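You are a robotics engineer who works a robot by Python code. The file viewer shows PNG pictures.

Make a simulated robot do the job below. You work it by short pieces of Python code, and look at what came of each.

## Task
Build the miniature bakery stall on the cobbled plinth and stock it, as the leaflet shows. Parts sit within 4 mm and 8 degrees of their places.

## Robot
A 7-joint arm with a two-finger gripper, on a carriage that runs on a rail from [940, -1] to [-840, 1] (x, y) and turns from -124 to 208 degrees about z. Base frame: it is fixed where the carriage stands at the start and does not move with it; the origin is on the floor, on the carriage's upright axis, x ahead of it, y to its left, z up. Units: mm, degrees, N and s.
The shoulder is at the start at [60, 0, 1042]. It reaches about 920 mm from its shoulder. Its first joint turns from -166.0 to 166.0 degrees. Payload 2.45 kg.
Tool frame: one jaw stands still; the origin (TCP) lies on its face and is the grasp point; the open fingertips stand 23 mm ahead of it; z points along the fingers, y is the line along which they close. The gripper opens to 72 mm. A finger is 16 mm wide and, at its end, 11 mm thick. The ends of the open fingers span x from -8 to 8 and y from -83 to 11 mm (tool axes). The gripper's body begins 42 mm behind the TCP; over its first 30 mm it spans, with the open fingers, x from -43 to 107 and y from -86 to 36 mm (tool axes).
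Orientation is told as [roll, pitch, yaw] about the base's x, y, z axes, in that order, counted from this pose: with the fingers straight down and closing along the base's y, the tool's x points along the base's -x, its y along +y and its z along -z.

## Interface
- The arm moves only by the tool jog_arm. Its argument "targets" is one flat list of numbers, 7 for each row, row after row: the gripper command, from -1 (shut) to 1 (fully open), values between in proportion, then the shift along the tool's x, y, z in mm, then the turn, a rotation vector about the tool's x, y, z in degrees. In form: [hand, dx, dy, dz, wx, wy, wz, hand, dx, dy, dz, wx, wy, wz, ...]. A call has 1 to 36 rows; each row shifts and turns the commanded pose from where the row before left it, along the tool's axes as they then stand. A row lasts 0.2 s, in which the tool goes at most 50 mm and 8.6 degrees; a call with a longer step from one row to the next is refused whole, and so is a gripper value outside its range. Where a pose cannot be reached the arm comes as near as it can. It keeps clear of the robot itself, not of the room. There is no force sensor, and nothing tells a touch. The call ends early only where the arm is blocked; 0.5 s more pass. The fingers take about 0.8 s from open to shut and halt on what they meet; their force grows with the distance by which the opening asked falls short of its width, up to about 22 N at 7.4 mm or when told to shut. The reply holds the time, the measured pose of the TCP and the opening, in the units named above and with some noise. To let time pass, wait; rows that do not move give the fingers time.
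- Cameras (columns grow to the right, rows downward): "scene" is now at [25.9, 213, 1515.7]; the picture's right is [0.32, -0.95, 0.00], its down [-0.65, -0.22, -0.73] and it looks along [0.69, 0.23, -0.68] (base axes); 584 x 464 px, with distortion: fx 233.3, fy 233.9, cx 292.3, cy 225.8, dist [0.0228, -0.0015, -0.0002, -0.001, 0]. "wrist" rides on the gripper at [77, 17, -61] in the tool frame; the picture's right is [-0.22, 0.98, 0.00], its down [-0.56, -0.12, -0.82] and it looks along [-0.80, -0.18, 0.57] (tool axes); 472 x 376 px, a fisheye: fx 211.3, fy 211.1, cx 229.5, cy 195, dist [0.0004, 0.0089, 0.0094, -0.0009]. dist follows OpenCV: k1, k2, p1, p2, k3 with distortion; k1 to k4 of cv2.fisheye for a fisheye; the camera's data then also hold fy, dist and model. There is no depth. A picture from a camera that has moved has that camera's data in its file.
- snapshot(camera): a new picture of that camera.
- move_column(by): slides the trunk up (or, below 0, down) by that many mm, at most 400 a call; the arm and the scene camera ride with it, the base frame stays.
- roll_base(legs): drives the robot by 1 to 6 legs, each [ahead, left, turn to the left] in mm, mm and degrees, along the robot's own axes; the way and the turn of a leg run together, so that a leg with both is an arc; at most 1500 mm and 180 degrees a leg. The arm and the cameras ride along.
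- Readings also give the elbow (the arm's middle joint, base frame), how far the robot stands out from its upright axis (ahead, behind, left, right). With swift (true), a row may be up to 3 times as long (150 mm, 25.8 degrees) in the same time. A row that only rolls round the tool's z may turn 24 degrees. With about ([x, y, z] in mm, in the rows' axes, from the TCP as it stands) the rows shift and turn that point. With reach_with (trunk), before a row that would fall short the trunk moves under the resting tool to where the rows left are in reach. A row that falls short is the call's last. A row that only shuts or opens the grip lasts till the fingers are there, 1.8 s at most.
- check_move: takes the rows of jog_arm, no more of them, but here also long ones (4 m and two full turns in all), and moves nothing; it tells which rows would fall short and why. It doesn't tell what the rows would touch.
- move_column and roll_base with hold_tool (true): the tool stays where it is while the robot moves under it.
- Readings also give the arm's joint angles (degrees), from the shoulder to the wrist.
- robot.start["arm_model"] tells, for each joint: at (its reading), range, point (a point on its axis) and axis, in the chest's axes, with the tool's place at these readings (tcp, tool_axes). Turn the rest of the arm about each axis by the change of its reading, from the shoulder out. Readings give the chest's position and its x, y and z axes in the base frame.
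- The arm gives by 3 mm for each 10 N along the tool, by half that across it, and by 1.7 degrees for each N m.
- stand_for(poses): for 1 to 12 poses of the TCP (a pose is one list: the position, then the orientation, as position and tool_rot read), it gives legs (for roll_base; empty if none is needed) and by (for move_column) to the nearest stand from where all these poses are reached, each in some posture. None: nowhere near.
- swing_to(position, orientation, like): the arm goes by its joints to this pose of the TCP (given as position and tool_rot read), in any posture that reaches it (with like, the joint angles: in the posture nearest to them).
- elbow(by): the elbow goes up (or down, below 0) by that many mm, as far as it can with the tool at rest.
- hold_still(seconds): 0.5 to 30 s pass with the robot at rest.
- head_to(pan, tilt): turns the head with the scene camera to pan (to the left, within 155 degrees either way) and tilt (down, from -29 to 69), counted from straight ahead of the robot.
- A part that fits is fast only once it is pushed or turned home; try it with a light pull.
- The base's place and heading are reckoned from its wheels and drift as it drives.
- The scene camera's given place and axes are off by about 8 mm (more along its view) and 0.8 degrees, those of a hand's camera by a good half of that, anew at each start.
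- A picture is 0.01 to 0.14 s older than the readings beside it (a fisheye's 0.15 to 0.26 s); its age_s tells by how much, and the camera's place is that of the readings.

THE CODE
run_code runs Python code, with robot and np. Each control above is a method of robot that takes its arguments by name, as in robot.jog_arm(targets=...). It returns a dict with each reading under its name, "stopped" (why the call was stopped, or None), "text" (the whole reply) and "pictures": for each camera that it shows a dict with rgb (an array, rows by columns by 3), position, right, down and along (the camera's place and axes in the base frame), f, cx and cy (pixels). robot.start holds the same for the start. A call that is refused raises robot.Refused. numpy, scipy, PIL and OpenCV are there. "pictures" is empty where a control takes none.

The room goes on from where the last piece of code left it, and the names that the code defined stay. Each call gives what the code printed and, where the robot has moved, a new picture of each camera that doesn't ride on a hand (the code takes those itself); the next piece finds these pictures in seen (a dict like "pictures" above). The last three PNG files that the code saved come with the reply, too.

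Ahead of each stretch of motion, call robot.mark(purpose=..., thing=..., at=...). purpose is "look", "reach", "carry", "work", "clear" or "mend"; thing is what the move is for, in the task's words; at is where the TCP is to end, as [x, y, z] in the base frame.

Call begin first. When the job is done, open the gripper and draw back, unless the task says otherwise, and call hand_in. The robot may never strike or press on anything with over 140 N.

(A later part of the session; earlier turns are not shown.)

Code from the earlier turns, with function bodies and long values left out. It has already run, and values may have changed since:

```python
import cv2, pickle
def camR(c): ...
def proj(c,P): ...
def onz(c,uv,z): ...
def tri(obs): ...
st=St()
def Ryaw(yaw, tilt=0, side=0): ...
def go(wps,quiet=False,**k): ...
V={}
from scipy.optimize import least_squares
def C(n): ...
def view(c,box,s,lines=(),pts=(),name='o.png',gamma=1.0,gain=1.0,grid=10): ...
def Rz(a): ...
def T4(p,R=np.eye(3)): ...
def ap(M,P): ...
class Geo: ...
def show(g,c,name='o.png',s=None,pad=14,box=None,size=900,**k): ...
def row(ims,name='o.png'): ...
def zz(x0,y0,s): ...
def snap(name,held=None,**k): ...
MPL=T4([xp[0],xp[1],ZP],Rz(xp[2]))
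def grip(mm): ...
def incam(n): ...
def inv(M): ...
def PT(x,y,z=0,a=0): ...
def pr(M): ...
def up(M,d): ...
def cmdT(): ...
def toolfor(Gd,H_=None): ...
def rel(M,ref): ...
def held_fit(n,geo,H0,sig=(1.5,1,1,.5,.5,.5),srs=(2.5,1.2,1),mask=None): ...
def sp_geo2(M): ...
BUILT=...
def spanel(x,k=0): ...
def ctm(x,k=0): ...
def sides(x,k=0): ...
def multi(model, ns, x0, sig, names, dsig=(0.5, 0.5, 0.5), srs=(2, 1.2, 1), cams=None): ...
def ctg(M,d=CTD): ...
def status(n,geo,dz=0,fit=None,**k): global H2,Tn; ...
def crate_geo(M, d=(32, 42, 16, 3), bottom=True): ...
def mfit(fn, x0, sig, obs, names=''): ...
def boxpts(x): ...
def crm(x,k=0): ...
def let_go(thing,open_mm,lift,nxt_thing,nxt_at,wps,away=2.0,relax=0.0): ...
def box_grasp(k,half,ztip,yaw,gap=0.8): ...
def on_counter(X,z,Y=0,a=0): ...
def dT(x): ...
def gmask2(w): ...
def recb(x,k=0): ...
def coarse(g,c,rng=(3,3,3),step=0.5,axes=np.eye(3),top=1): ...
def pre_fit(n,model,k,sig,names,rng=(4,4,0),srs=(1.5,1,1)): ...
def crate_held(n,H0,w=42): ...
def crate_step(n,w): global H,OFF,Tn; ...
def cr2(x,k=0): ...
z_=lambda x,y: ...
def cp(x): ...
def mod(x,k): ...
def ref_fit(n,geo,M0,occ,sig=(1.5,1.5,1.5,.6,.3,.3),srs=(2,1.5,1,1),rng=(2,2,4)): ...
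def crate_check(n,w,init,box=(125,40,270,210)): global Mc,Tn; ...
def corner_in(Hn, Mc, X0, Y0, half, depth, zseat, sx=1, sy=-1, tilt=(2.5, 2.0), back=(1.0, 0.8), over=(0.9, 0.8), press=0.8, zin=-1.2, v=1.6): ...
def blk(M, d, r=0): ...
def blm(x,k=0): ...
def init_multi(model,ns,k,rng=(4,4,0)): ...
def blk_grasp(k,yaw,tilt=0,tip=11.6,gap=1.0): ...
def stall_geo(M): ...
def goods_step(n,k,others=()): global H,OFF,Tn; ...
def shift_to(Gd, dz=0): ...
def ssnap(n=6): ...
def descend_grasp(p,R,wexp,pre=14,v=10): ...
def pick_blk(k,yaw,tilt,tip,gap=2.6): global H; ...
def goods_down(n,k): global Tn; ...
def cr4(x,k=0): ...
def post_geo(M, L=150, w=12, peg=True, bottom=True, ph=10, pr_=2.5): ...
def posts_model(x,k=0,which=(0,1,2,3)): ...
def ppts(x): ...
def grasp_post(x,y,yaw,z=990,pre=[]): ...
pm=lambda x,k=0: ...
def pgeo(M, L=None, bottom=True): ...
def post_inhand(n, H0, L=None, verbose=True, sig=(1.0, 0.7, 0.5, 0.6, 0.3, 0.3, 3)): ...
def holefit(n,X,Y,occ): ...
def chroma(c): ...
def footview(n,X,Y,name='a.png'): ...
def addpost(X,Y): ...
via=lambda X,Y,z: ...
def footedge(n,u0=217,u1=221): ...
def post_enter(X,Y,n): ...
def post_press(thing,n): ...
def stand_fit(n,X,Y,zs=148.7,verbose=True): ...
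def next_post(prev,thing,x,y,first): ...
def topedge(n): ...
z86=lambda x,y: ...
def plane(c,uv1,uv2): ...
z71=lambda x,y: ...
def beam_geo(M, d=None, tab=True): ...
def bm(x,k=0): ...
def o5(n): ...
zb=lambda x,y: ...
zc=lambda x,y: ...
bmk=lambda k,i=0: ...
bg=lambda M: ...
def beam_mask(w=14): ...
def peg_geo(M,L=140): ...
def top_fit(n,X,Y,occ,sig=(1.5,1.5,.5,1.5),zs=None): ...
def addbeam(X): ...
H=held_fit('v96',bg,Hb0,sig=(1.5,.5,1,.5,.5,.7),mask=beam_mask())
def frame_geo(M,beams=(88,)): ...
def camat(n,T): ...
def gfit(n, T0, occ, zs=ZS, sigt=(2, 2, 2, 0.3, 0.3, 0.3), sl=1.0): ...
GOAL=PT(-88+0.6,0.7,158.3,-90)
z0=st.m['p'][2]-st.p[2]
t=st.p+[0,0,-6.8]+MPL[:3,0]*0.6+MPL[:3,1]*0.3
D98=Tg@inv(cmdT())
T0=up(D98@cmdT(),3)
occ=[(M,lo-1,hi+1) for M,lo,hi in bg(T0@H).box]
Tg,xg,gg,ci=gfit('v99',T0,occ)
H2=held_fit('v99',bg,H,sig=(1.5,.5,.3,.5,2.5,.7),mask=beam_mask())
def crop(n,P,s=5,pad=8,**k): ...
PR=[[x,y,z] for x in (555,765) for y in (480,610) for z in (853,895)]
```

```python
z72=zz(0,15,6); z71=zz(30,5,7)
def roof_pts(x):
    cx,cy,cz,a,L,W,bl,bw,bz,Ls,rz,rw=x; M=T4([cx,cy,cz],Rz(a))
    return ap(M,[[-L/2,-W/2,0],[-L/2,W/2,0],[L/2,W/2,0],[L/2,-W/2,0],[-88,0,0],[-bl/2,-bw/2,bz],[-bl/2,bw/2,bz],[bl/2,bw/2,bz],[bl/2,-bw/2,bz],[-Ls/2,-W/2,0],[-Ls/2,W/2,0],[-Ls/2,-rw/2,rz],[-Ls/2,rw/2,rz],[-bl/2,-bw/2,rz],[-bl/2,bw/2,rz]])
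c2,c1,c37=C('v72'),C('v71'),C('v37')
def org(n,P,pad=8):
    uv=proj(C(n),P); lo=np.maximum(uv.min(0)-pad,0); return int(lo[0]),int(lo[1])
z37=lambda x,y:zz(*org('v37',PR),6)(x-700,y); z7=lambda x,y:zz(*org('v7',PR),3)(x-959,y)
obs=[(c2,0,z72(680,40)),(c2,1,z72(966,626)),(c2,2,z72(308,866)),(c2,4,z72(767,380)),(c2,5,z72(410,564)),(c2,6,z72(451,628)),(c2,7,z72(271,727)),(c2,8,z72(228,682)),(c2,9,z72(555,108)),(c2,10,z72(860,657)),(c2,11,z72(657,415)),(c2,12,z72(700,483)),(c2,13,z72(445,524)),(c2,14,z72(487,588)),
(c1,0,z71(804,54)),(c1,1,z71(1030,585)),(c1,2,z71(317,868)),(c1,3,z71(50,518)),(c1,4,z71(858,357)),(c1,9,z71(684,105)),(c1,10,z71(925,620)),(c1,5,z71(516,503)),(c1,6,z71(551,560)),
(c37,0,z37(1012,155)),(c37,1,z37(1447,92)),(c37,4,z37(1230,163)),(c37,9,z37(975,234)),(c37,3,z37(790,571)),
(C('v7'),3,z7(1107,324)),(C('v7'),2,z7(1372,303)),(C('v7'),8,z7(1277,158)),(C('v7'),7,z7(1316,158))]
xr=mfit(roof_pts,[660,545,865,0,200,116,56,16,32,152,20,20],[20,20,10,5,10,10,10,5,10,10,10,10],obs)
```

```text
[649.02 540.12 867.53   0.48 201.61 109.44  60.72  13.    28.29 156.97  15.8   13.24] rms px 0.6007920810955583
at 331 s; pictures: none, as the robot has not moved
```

```python
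RD=dict(L=202.,W=110.,t=5.,bl=60.,bw=13.,bz=28.3,Ls=157.,rz=15.8,rw=14.,ov=1.5,sl=25.,sw=7.,gl=24.6,gw=5.6,sp=88.)
def roof_geo(M,d=None,block=True):
    # origin: centre of the white plate's top face
    d=RD if d is None else d; g=Geo(); L,W,Ls,rz,rw,ov=d['L'],d['W'],d['Ls'],d['rz'],d['rw'],d['ov']
    for s in (-1,1):
        g.addpoly(M,[[s*Ls/2,-W/2,0],[s*L/2,-W/2,0],[s*L/2,W/2,0],[s*Ls/2,W/2,0]],[0,0,1],close=False)
        g.addrect(M,s*d['sp'],0,d['sw'],d['sl'])
        g.addpoly(M,[[s*Ls/2,-W/2,0],[s*Ls/2,W/2,0]],[s,0,0],close=False)
    g.box.append((M,np.array([-L/2,-W/2,-d['t']]),np.array([L/2,W/2,0])))
    for k in range(1,8):
        h=rz*k/8; w=W/2+(rw/2-W/2)*k/8; g.box.append((M,np.array([-Ls/2,-w,0]),np.array([Ls/2,w,h])))
    g.box.append((M,np.array([-Ls/2,-rw/2,0]),np.array([Ls/2,rw/2,rz])))
    for i in range(10):
        X=-Ls/2+Ls*i/9
        for s in (-1,1):
            g.addpoly(M,[[X,s*(W/2-2),rz*2/(W/2-rw/2)],[X,s*rw/2,rz]],[0,s*0.3,1],close=False)
    for s in (-1,1): g.addpoly(M,[[-Ls/2,s*(W/2+ov),0],[Ls/2,s*(W/2+ov),0]],[0,s*0.3,1],close=False)
    g.addbox(M,[-d['bl']/2,-d['bw']/2,rz],[d['bl']/2,d['bw']/2,d['bz']],edges=block)
    if block: g.addrect(M,0,0,d['gl'],d['gw'],d['bz'])
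    return g
RK=['L','W','bl','bw','bz','Ls','rz','rw','ov','sl','sw','gl','gw']
def rm(x,k=0):
    d=dict(RD); d.update(zip(RK,x[4:])); return roof_geo(T4(x[:3],Rz(x[3])),d)
x0=np.r_[xr[:4],[RD[k] for k in RK]]
xr2=multi(rm,['v7','v72','v71','v37','v8'],x0,[2,2,2,.5,3,2,2,1,2,2,2,4,1,2,1,2,1],'x y z a '+' '.join(RK),dsig=(1,1,1),srs=(3,2,1.2,1))
row([show(rm(xr2),C('v7'),name=None,s=5),show(rm(xr2),C('v72'),name=None,s=5)],'a.png')
```

```text
x=650.24(0.06) y=541.01(0.10) z=868.09(0.23) a=0.15(0.03) L=200.60(0.20) W=110.58(0.18) bl=59.52(0.19) bw=13.83(0.08) bz=28.66(0.08) Ls=155.96(0.15) rz=16.28(0.12) rw=12.65(0.76) ov=2.87(0.07) sl=25.28(0.34) sw=7.06(0.17) gl=24.74(0.22) gw=5.68(0.12) d=-0.82(0.17) d=-1.45(0.09) d=-1.80(0.16) d=-0.57(0.18) d=0.03(0.09) d=-2.83(0.20) d=-1.65(0.36) d=-1.14(0.23) d=0.11(0.22) d=-0.04(0.07) d=-0.06(0.08) d=0.22(0.15)
  n,med px: [(506, 0.12), (690, 0.15), (631, 0.15), (447, 0.21), (485, 0.13)]
at 331 s; pictures: a.png
```

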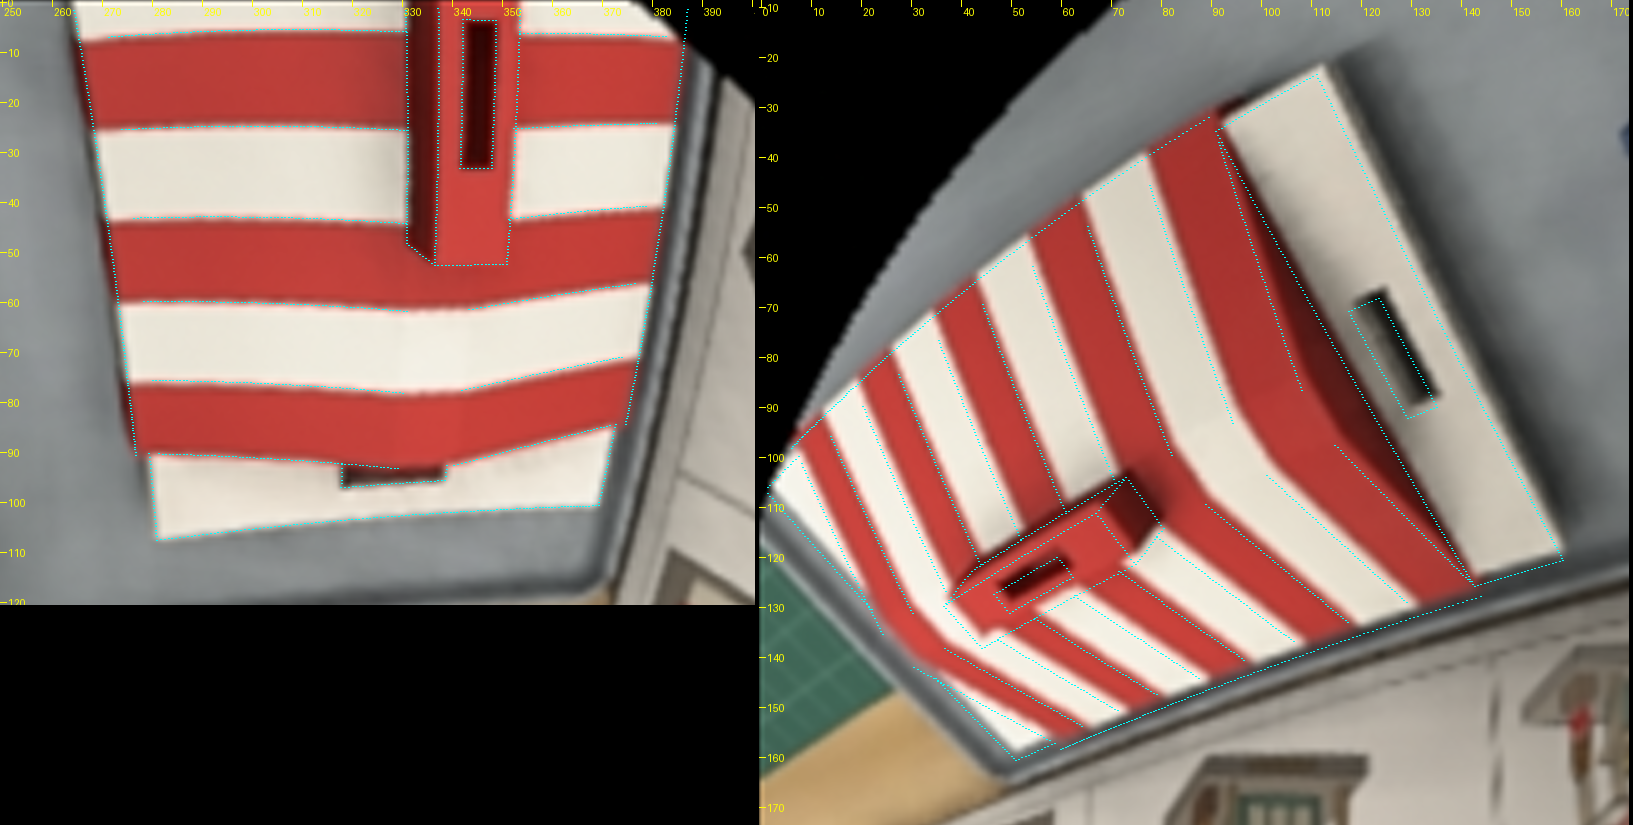

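```python
RD.update(zip(RK,xr2[4:])); RD.update(rw=14.)
Rr=Ryaw(0.2)
let_go('second beam',32,26,'awning',[640,549.3,908.3],[([950,378,1090],Ryaw(-11,10)),([690,525,990],Rr),([640,550,944],Rr,None,28)],away=2.2,relax=2.6)
snap('v100')
rk=lambda k,i=0: roof_geo(T4(k[:3],Rz(k[3])))
kr=pre_fit('v100',rk,[650,540.5,867.5,0.2],[2,2,2,1],'x y z a',rng=(3,3,2))
show(rk(kr),C('v100'),name='a.png')
```

```text
t 335.7 at [640.6 548.7 948.2] [0.3, -0.2, 0.0] err [ 0.6 -1.3  4.2] [ 0.3 -0.2 -0.2] w 32.0 q [-32.3  40.3 -40.5 107.4  21.8  53.   49.5]
x=649.70(0.02) y=540.04(0.03) z=865.19(0.05) a=0.17(0.03)
  n,med px: [(961, 0.18)]
at 336 s; pictures: scene, v100.png, a.png
```

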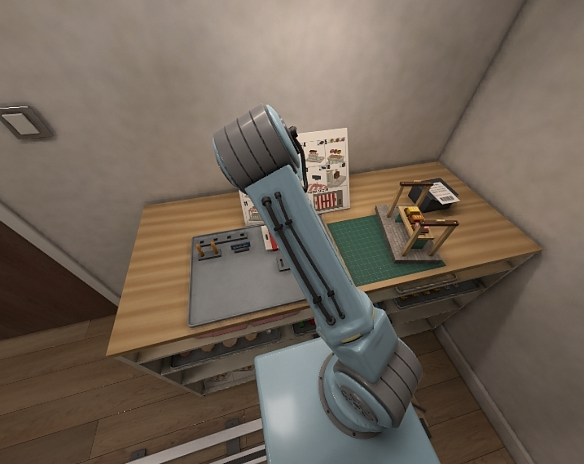

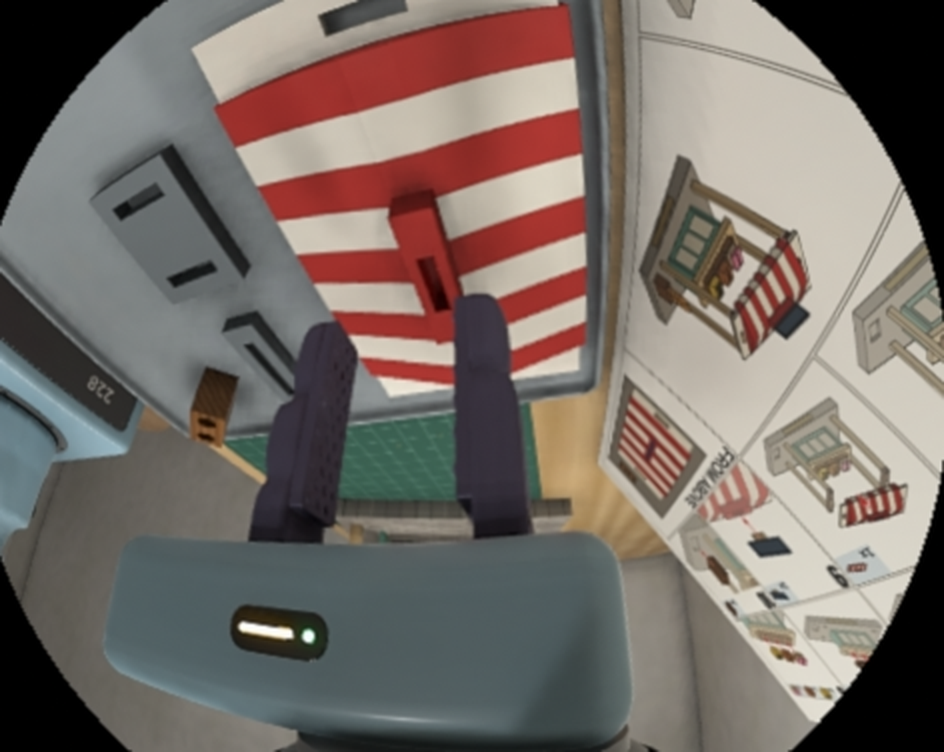

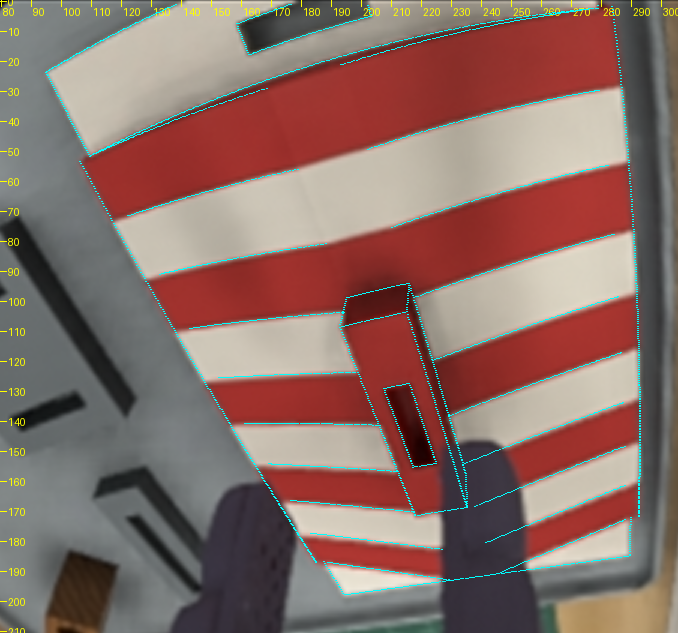

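```python
R=Ryaw(kr[3]); p=np.r_[kr[:2],kr[2]+40.4]+R[:,0]*9+R[:,1]*(6.95+1.0)
e0=st.m['p'][2]-st.p[2]
go([(p+[0,0,14]+R[:,1]*1.4,R),(p+[0,0,5]+R[:,1]*1.0,R,None,9),(p,R,None,6)],sm=1.5)
assert st.m['p'][2]-p[2]-e0<2.5
grip(0); snap('v101')
Hr0=inv(cmdT())@T4(np.r_[kr[:3]]+R[:,1]*(1.0+0.55),Rz(kr[3])); print(Hr0)
H=held_fit('v101',roof_geo,Hr0,sig=(1.5,1,1,.5,.5,.7),mask=beam_mask(),srs=(3,2,1.2,1)); print(H)
show(roof_geo(H),incam('v101'),name='a.png')
```

```text
t 337.3 at [641.3 548.7 910.2] [0.3, -0.2, 0.1] err [0.63 0.74 4.61] [ 0.3  -0.2  -0.07] w 32.0 q [-30.3  43.6 -37.5 108.9  27.   47.6  48. ]
t 338.1 at [641.3 548.6 910.1] [0.3, -0.2, 0.0] err [0.63 0.64 4.51] [ 0.3  -0.2  -0.17] w 13.6 q [-30.3  43.6 -37.5 108.9  27.   47.7  48. ]
[[-1.   0.   0.  -9. ]
 [-0.   1.   0.  -6.4]
 [ 0.   0.  -1.  40.4]
 [ 0.   0.   0.   1. ]]
dx=0.05(0.02) dy=-0.55(0.04) dz=-0.07(0.03) rx=-0.26(0.07) ry=-0.18(0.03) rz=0.14(0.02)
  n,med px: [(992, 0.21)]
[[-1.   -0.    0.   -8.95]
 [-0.    1.   -0.   -6.95]
 [-0.   -0.   -1.   40.33]
 [ 0.    0.    0.    1.  ]]
at 339 s; pictures: scene, v101.png, a.png
```

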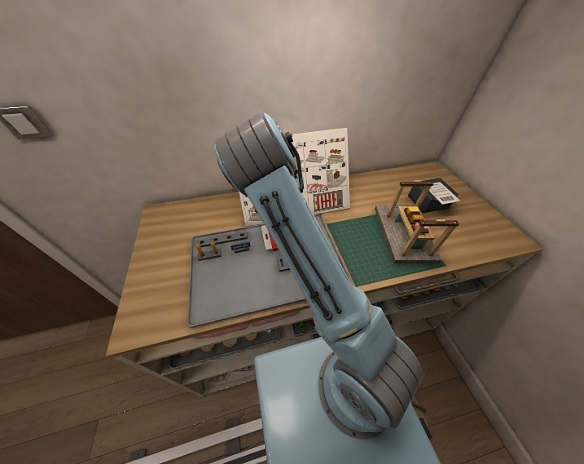

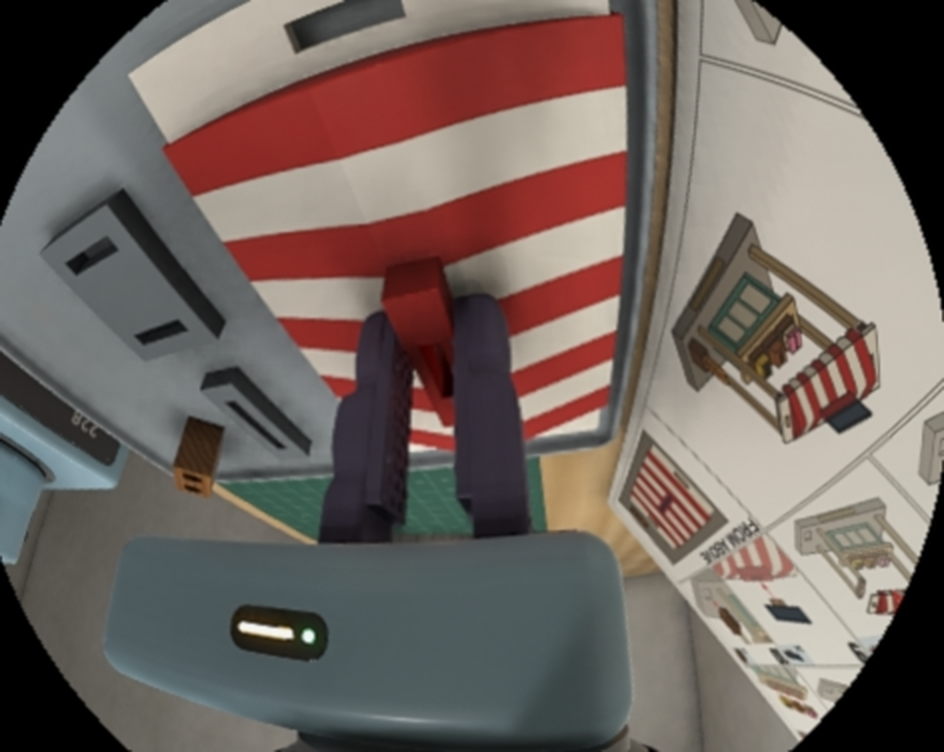

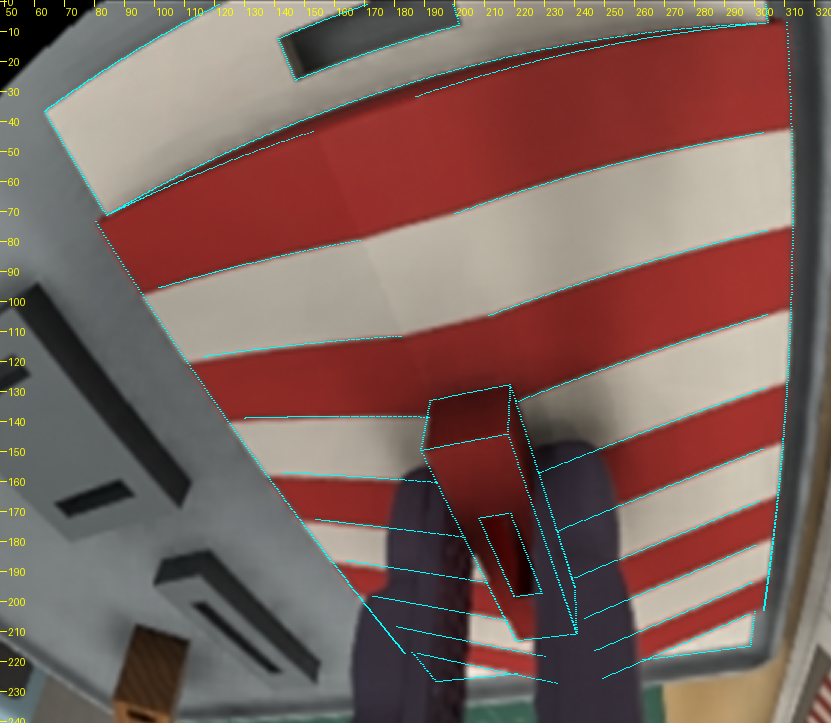

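```python
GOAL=PT(0.4,0.5,163.0,0); OFF=np.eye(4)
p,R=pr(toolfor(up(GOAL,12.5))); p=p-[0.55,0.1,0]
robot.mark(purpose='carry',thing='awning',at=(p-[0,0,14]).tolist())
p0=st.p.copy()
go([(p0+[0,0,14],None,None,10),(p0+[6,-12,85],None,None,28),([810,484,1108],Ryaw(40),None,36),(p+[-50,10,26],R,None,36),(p+[0,0,22],R,None,24),(p,R,None,10)],sm=2)
snap('v102')
H2=held_fit('v102',roof_geo,H,sig=(1.5,1,1,.5,1,.7),mask=beam_mask(),srs=(3,2,1.2,1)); print(H2)
view(C('v102'),(110,0,230,60),9,name='a.png',gamma=.7)
```

```text
t 343.5 at [1039.4  422.8 1091.7] [-0.1, 0.1, 76.4] err [ 0.05 -2.21  4.32] [0.11 0.14 0.01] w 13.6 q [ 22.1  28.3 -33.7  93.4  -4.   74.7 -66.5]
dx=0.05(0.02) dy=0.22(0.03) dz=0.03(0.03) rx=0.21(0.05) ry=0.11(0.03) rz=-0.00(0.02)
  n,med px: [(992, 0.19)]
[[-1.   -0.    0.   -8.9 ]
 [-0.    1.   -0.   -6.73]
 [-0.   -0.   -1.   40.36]
 [ 0.    0.    0.    1.  ]]
at 344 s; pictures: scene, v102.png, a.png
```

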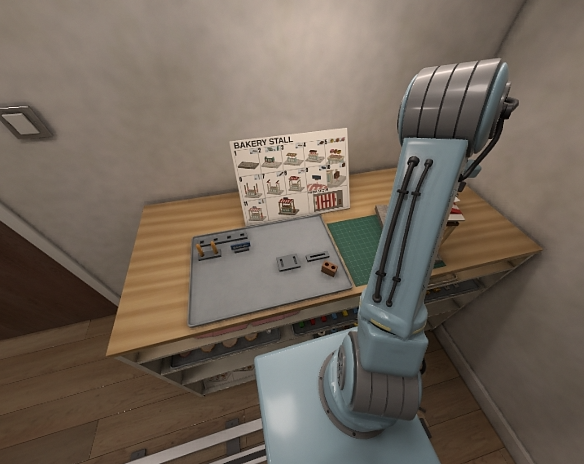

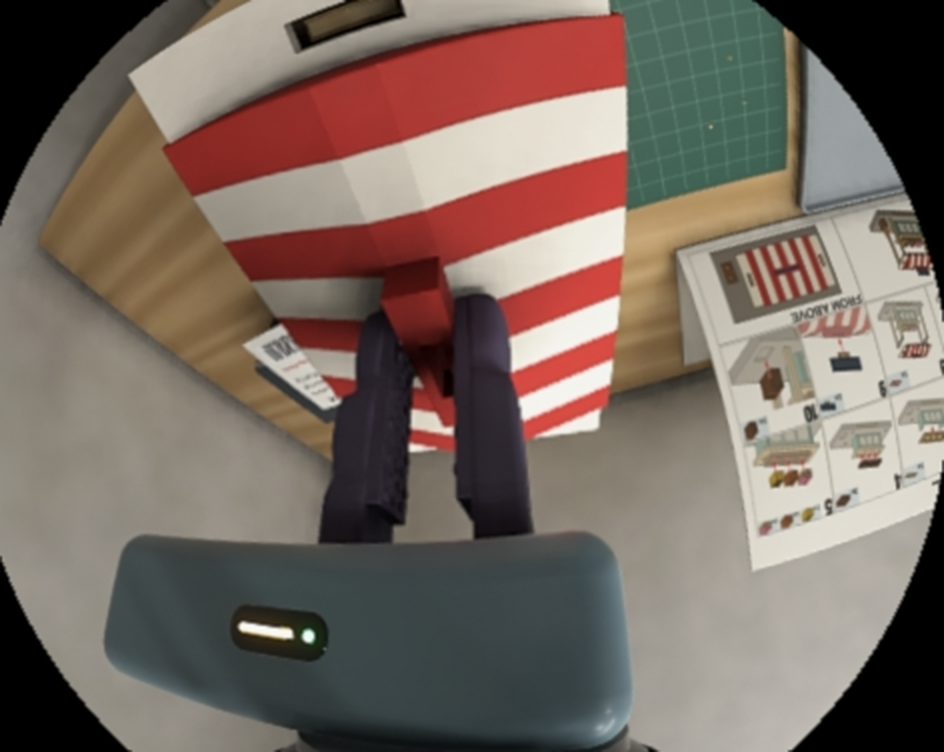

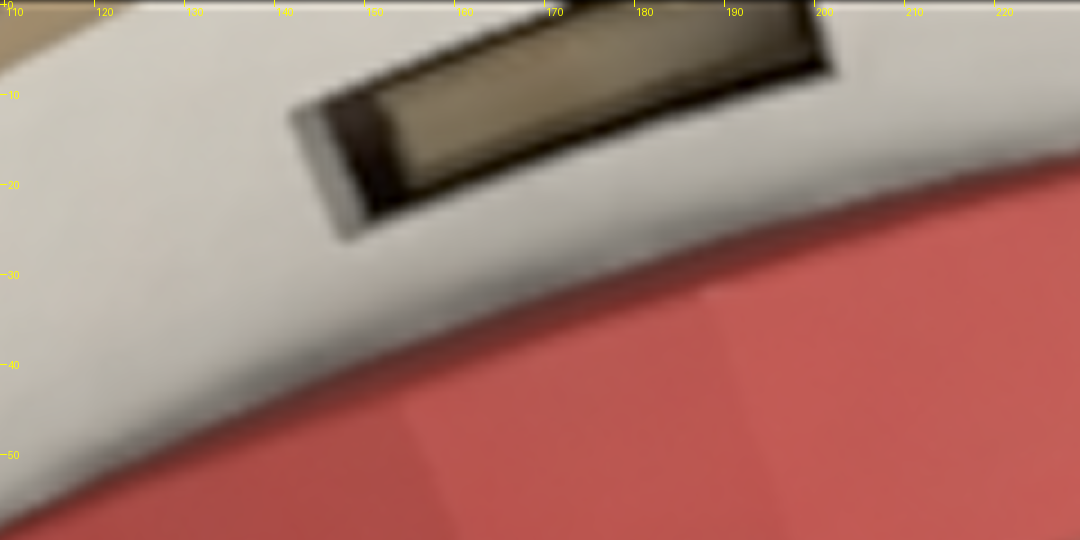

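```python
H=H2
T0=T4([0.55,0.1,2.2])@cmdT(); ci=camat('v102',T0)
g=Geo(); M=PT(-87.2,0.3,157.7); g.addrect(M,0,0,6,24,6); g.addrect(M,0,0,4,22,8); g.addrect(T0@H,-88,0,7,25); g.addrect(T0@H,-88,0,7,25,-5)
show(g,ci,name='a.png',box=(130,0,210,35),s=14,gamma=.7)
print(rel(T0@H,GOAL))
```

```text
[-0.05  0.22 14.67 -0.21  0.11  0.  ]
at 344 s; pictures: a.png
```

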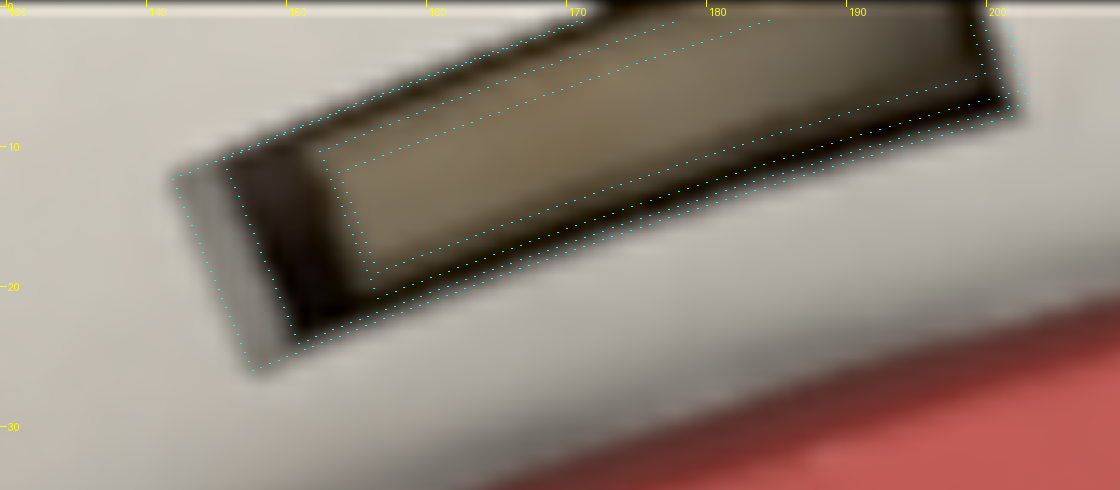

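```python
z0=st.m['p'][2]-st.p[2]; d=-0.55*MPL[:3,1]-0.1*MPL[:3,0]
go([(st.p+d+[0,0,-4],None,None,4),(st.p+d+[0,0,-11.2],None,None,2.2)],sm=1)
print('give',st.m['p'][2]-st.p[2]-z0)
snap('v103',save=False)
H3=held_fit('v103',roof_geo,H,sig=(1.5,1,1,.5,2,.7),mask=beam_mask(),srs=(3,2,1.2,1))
view(C('v103'),(110,0,230,60),9,name='a.png',gamma=.7)
```

```text
t 345.4 at [1040.3  424.6 1079.2] [-0.1, 0.1, 76.4] err [ 0.44 -0.18  3.02] [0.11 0.14 0.01] w 13.6 q [ 22.3  29.  -33.4  94.5  -2.8  72.7 -66.2]
give -1.3999999999998636
dx=-0.02(0.02) dy=0.00(0.03) dz=-0.02(0.03) rx=0.01(0.05) ry=-0.04(0.03) rz=-0.00(0.02)
  n,med px: [(990, 0.19)]
at 346 s; pictures: scene, a.png
```

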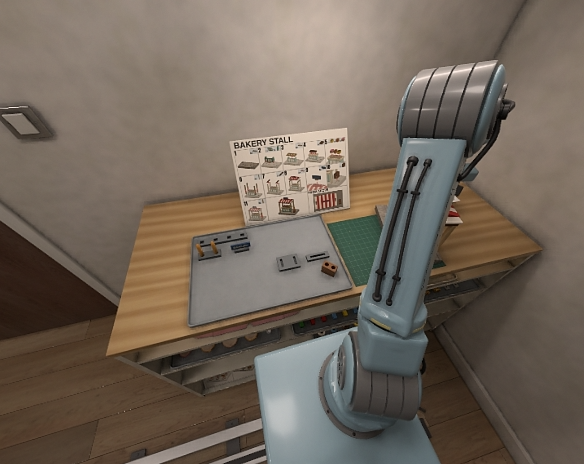

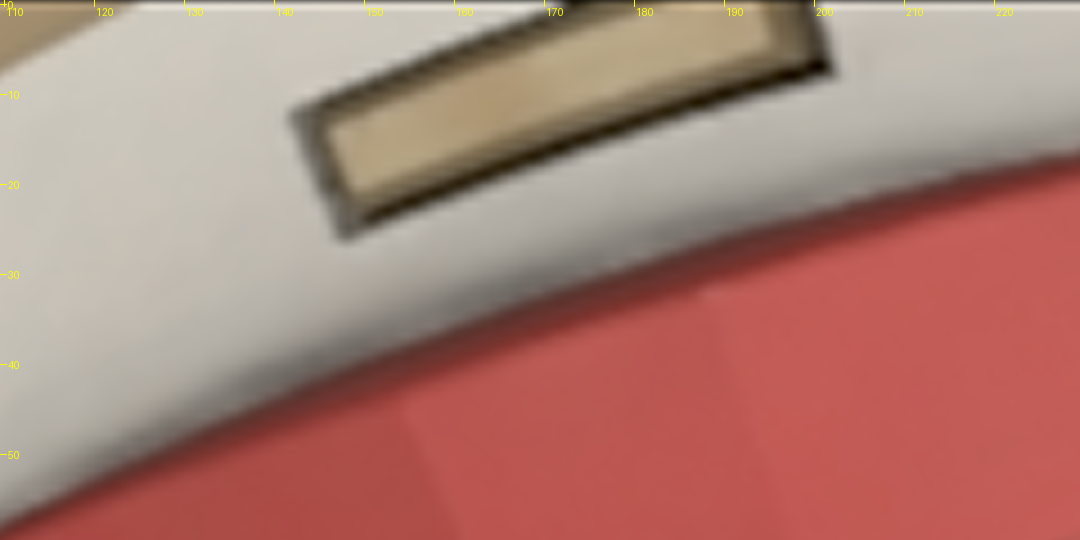

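```python
z0=st.m['p'][2]-st.p[2]; t=st.p+[0,0,-7]; robot.mark(purpose='work',thing='awning',at=t.tolist())
go([(t,None,None,2.2)],sm=1)
print('give',st.m['p'][2]-st.p[2]-z0)
snap('v104',save=False)
H3=held_fit('v104',roof_geo,H,sig=(1.5,1,1,.5,2,.7),mask=beam_mask(),srs=(3,2,1.2,1))
view(C('v104'),(110,0,230,60),9,name='a.png',gamma=.7)
# how far did the camera really sink? use the mat and the leaflet
def relmove(n0,n1,boxes,zpl):
    a=V[n0]['rgb'].mean(2).astype(np.uint8); b=V[n1]['rgb'].mean(2).astype(np.uint8); m=np.zeros_like(a)
    for x0,y0,x1,y1 in boxes: m[y0:y1,x0:x1]=255
    p0=cv2.goodFeaturesToTrack(a,200,0.01,4,mask=m); p1,s,_=cv2.calcOpticalFlowPyrLK(a,b,p0,None,winSize=(13,13),maxLevel=1)
    k=s.ravel()>0; p0=p0[k,0]; p1=p1[k,0]; c0=C(n0); c1=C(n1); P=onz(c0,p0,zpl)
    def f(d):
        c=dict(c1); c['position']=np.array(c1['position'])+d; return (proj(c,P)-p1).ravel()
    s=least_squares(f,np.zeros(3),loss='soft_l1',f_scale=.2); print(len(P),'camera off its commanded step by',s.x,'med',np.median(np.abs(s.fun)))
relmove('v103','v104',[(322,5,392,95)],851)
```

```text
t 347.2 at [1040.   424.  1075.7] [0.0, -0.1, 76.4] err [ 0.14 -0.78  6.52] [0.33 0.19 0.01] w 13.6 q [ 22.5  29.2 -33.2  94.9  -2.2  71.9 -66.2]
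give 3.2999999999999545
dx=-0.05(0.02) dy=0.16(0.03) dz=-0.11(0.03) rx=-0.40(0.06) ry=-0.16(0.03) rz=-0.06(0.02)
  n,med px: [(981, 0.21)]
66 camera off its commanded step by [ 0.39 -0.07  4.69] med 0.07504569573492859
at 348 s; pictures: scene, a.png
```

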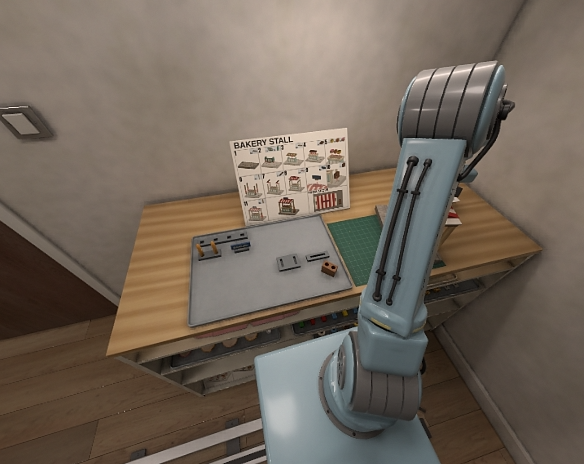

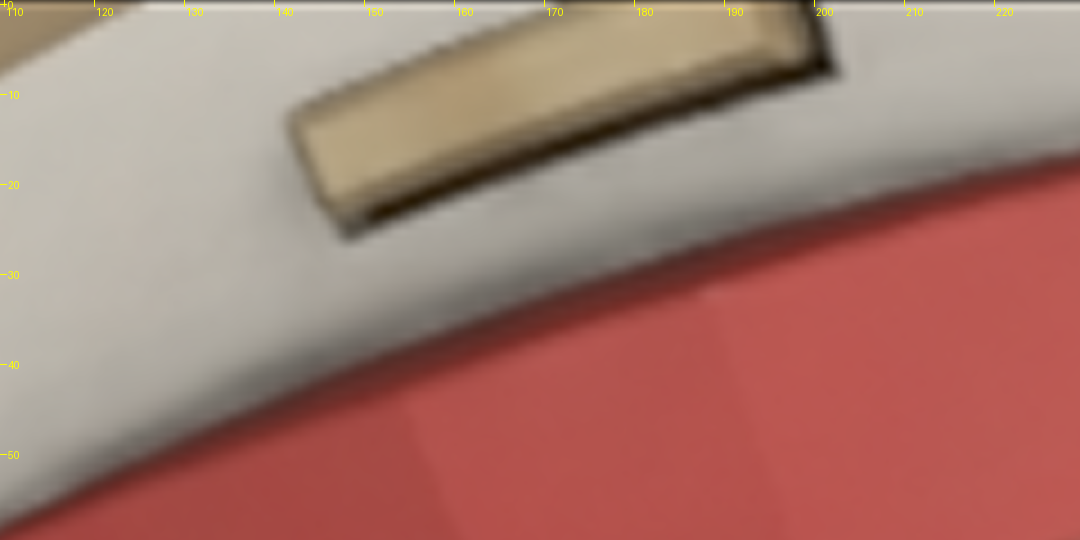

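```python
MRF=PT(0.3,0.1,163.6); ROOF=roof_geo(MRF); BUILT.box+=ROOF.box
PS=[[x,y,z] for x in (435,506) for y in (503,527) for z in (853,890)]
row([crop('v72',PS,7,gamma=.7),crop('v27',PS,7,gamma=.7)],'a.png')
row([crop('v32',PS,7,gamma=.7),crop('v37',PS,7,gamma=.7),crop('v90',PS,7,gamma=.7)],'b.png')
print([(n,org(n,PS)) for n in ('v72','v27','v32','v37','v90')])
```

```text
[('v72', (150, 0)), ('v27', (302, 127)), ('v32', (275, 139)), ('v37', (382, 57)), ('v90', (223, 172))]
at 348 s; pictures: a.png, b.png
```

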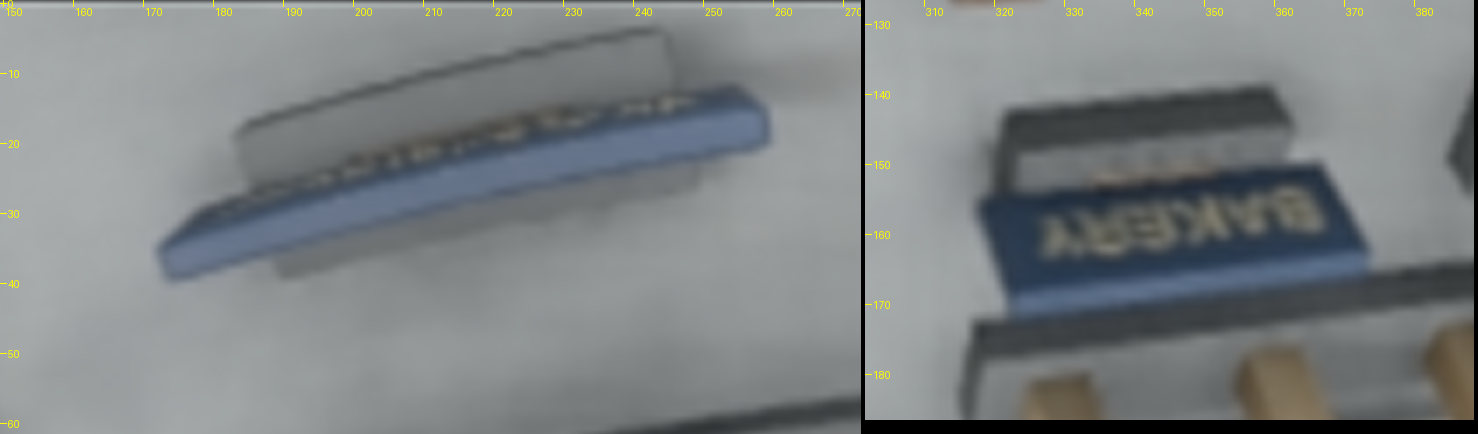

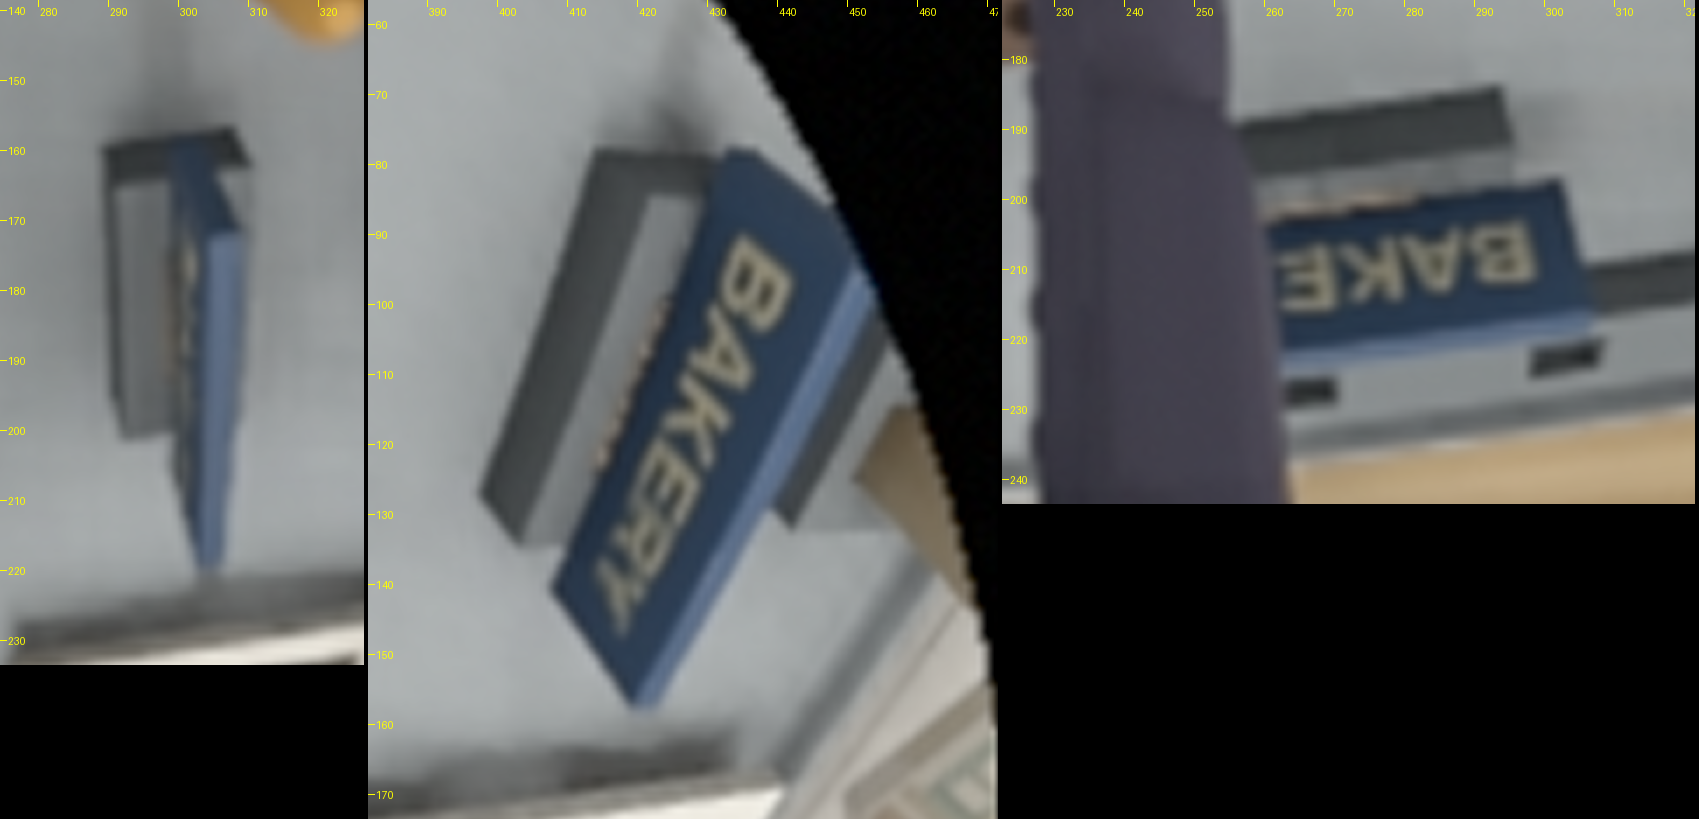

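```python
SD=dict(L=64.,T=5.,Hh=24.,tl=24.,tt=5.,th=9.)
def sign_geo(M,d=None,tab=False):
    # origin: centre of the board's lower face
    d=SD if d is None else d; g=Geo(); g.addbox(M,[-d['L']/2,-d['T']/2,0],[d['L']/2,d['T']/2,d['Hh']])
    g.addbox(M,[-d['tl']/2,-d['tt']/2,-d['th']],[d['tl']/2,d['tt']/2,0],edges=tab,skip='t'); return g
def sm_(x,k=0):
    d=dict(SD); d.update(L=x[4],T=x[5],Hh=x[6]); return sign_geo(T4(x[:3],Rz(x[3])),d)
def spts(x):
    L,T,Hh=x[4:7]; return ap(T4(x[:3],Rz(x[3])),[[-L/2,-T/2,0],[L/2,-T/2,0],[-L/2,-T/2,Hh],[L/2,-T/2,Hh],[-L/2,T/2,Hh],[L/2,T/2,Hh]])
za=zz(150,0,7); zb=lambda x,y:zz(302,127,7)(x-865,y); zc=zz(275,139,7); zd=lambda x,y:zz(382,57,7)(x-368,y); ze=lambda x,y:zz(223,172,7)(x-1002,y)
obs=[(C('v72'),2,za(765,103)),(C('v72'),3,za(157,247)),(C('v72'),4,za(770,146)),(C('v72'),5,za(168,282)),(C('v27'),0,zb(1323,162)),(C('v27'),1,zb(976,203)),(C('v27'),2,zb(1371,251)),(C('v27'),3,zb(1008,297)),
(C('v37'),0,zd(727,148)),(C('v37'),1,zd(551,588)),(C('v37'),3,zd(635,708)),(C('v90'),0,ze(1562,178)),(C('v90'),2,ze(1591,311)),(C('v32'),2,zc(208,236)),(C('v32'),4,zc(243,233))]
xs=mfit(spts,[470,515,862,0,64,5,24],[5,5,5,2,5,2,5],obs)
xs=multi(sm_,['v32','v72','v27','v37','v90'],xs,[2,2,2,.5,2,1,2],'x y z a L T H',dsig=(1,1,1),srs=(3,2,1.2,1))
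PB=[[x,y,z] for x in (335,398) for y in (505,527) for z in (853,930)]
row([crop('v91',PB,6,gamma=.8),crop('v32',PB,6,gamma=.8)],'a.png'); row([crop('v86',PB,6,gamma=.8),crop('v82',PB,6,gamma=.8)],'b.png')
print([(n,org(n,PB)) for n in ('v91','v32','v86','v82')])
```

```text
[469.74 516.06 864.81   0.08  62.9    3.89  20.72] rms px 0.9726596358214391
x=470.34(0.44) y=517.18(0.15) z=864.31(0.56) a=0.40(0.11) L=62.73(0.35) T=4.80(0.09) H=20.91(0.12) d=-0.01(0.59) d=-1.31(0.18) d=-0.31(0.95) d=-0.03(0.64) d=0.07(0.63) d=0.39(0.64) d=-0.22(0.59) d=-0.40(0.61) d=0.07(0.54) d=0.08(0.51) d=-0.15(0.79) d=-0.74(0.57)
  n,med px: [(79, 0.33), (120, 0.1), (89, 0.12), (90, 0.07), (64, 0.14)]
[('v91', (338, 190)), ('v32', (265, 30)), ('v86', (92, 2)), ('v82', (159, 0))]
at 348 s; pictures: a.png, b.png
```

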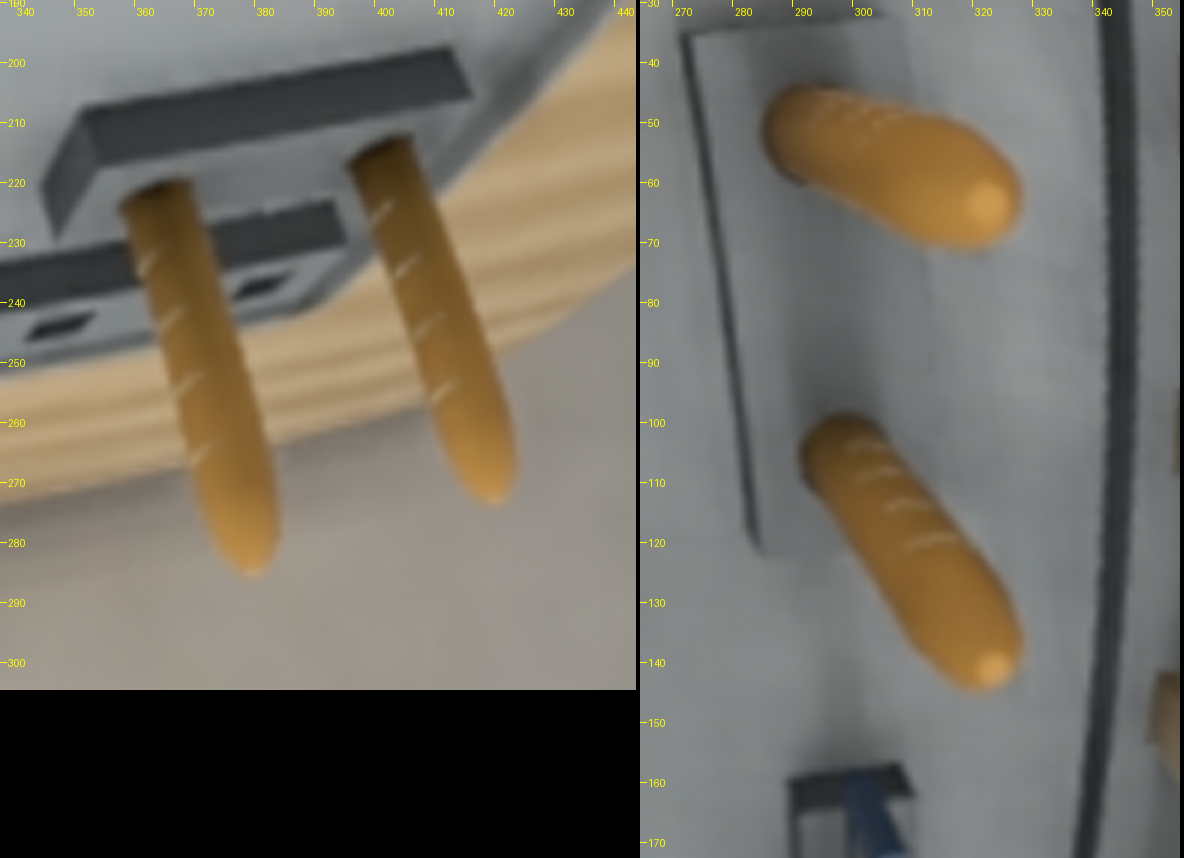

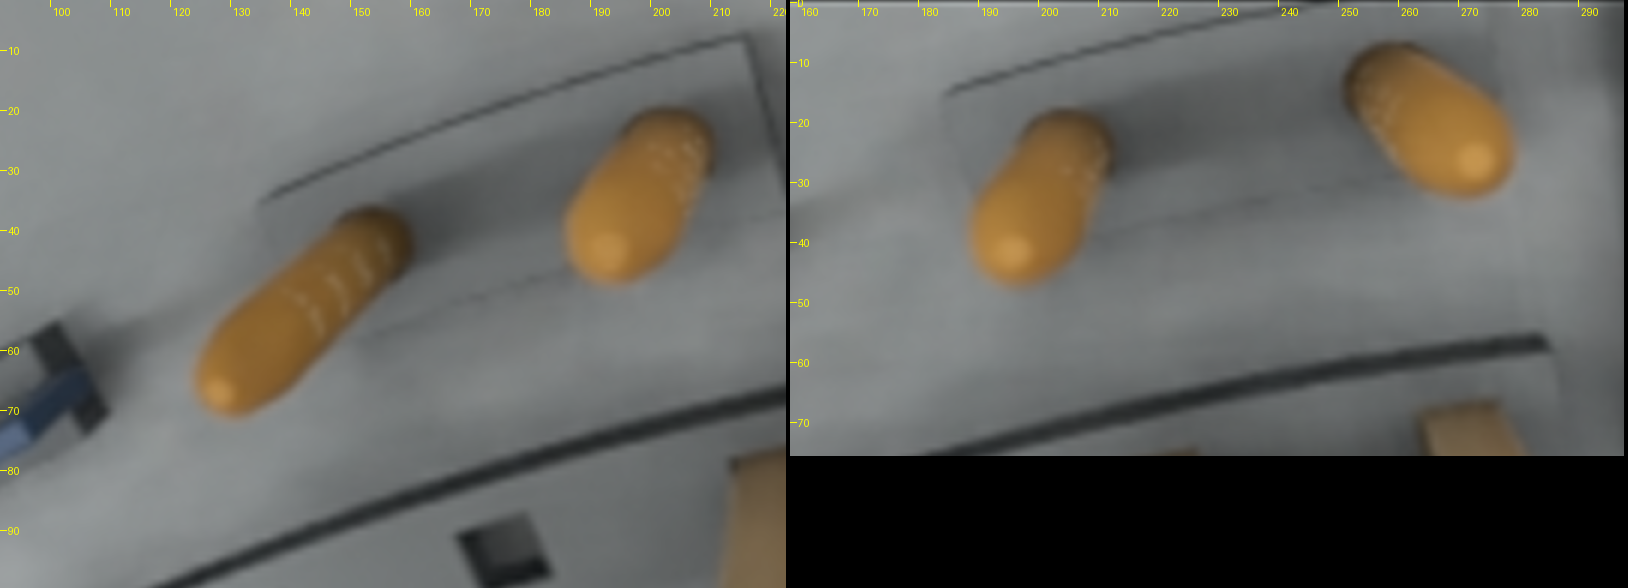

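```python
z91=zz(338,190,6); z32=lambda x,y:zz(265,30,6)(x-640,y); z86=zz(92,2,6); z82=lambda x,y:zz(159,0,6)(x-790,y)
BG1=tri([(C('v91'),z91(254,573)),(C('v32'),z32(994,668)),(C('v86'),z86(220,392)),(C('v82'),z82(1013,251))]); print(BG1)
BG2=tri([(C('v91'),z91(496,502)),(C('v32'),z32(987,202)),(C('v86'),z86(609,251)),(C('v82'),z82(1475,161))]); print(BG2)
```

```text
(array([386.46, 516.3 , 922.95]), [[0.8, -0.4], [-1.6, -1.0], [-1.0, 0.9], [-0.2, 1.8]])
(array([342.58, 516.03, 923.34]), [[0.6, -0.2], [-1.8, -1.0], [-1.2, 0.8], [-0.2, 1.5]])
at 348 s; pictures: none, as the robot has not moved
```

```python
SD.update(L=62.8,T=4.9,Hh=21.,th=11.)
Rs=Ryaw(0.4)
let_go('awning',30,25,'sign',[470.2,519.2,896],[([950,440,1112],Ryaw(66)),([560,505,1000],Ryaw(6)),([476,521,960],Rs,26),([470.2,521.3,926],Rs,None,22)],away=2.2,relax=3.6)
snap('v105')
sk=lambda k,i=0: sign_geo(T4(k[:3],Rz(k[3])))
ks=pre_fit('v105',sk,[470.2,516.5,863,0.4],[2,2,2,1],'x y z a',rng=(3,3,2))
show(sk(ks),C('v105'),name='a.png',gamma=.7)
```

```text
t 353.4 at [469.6 522.  928.7] [-0.1, -0.1, 0.8] err [-0.6  0.7  2.7] [-0.1 -0.1  0.4] w 25.6 q [-50.5  43.9 -39.5 104.   23.4  53.8  67.8]
x=470.60(0.74) y=513.95(0.32) z=861.55(1.59) a=-0.18(0.25)
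  n,med px: [(65, 0.23)]
at 354 s; pictures: scene, v105.png, a.png
```

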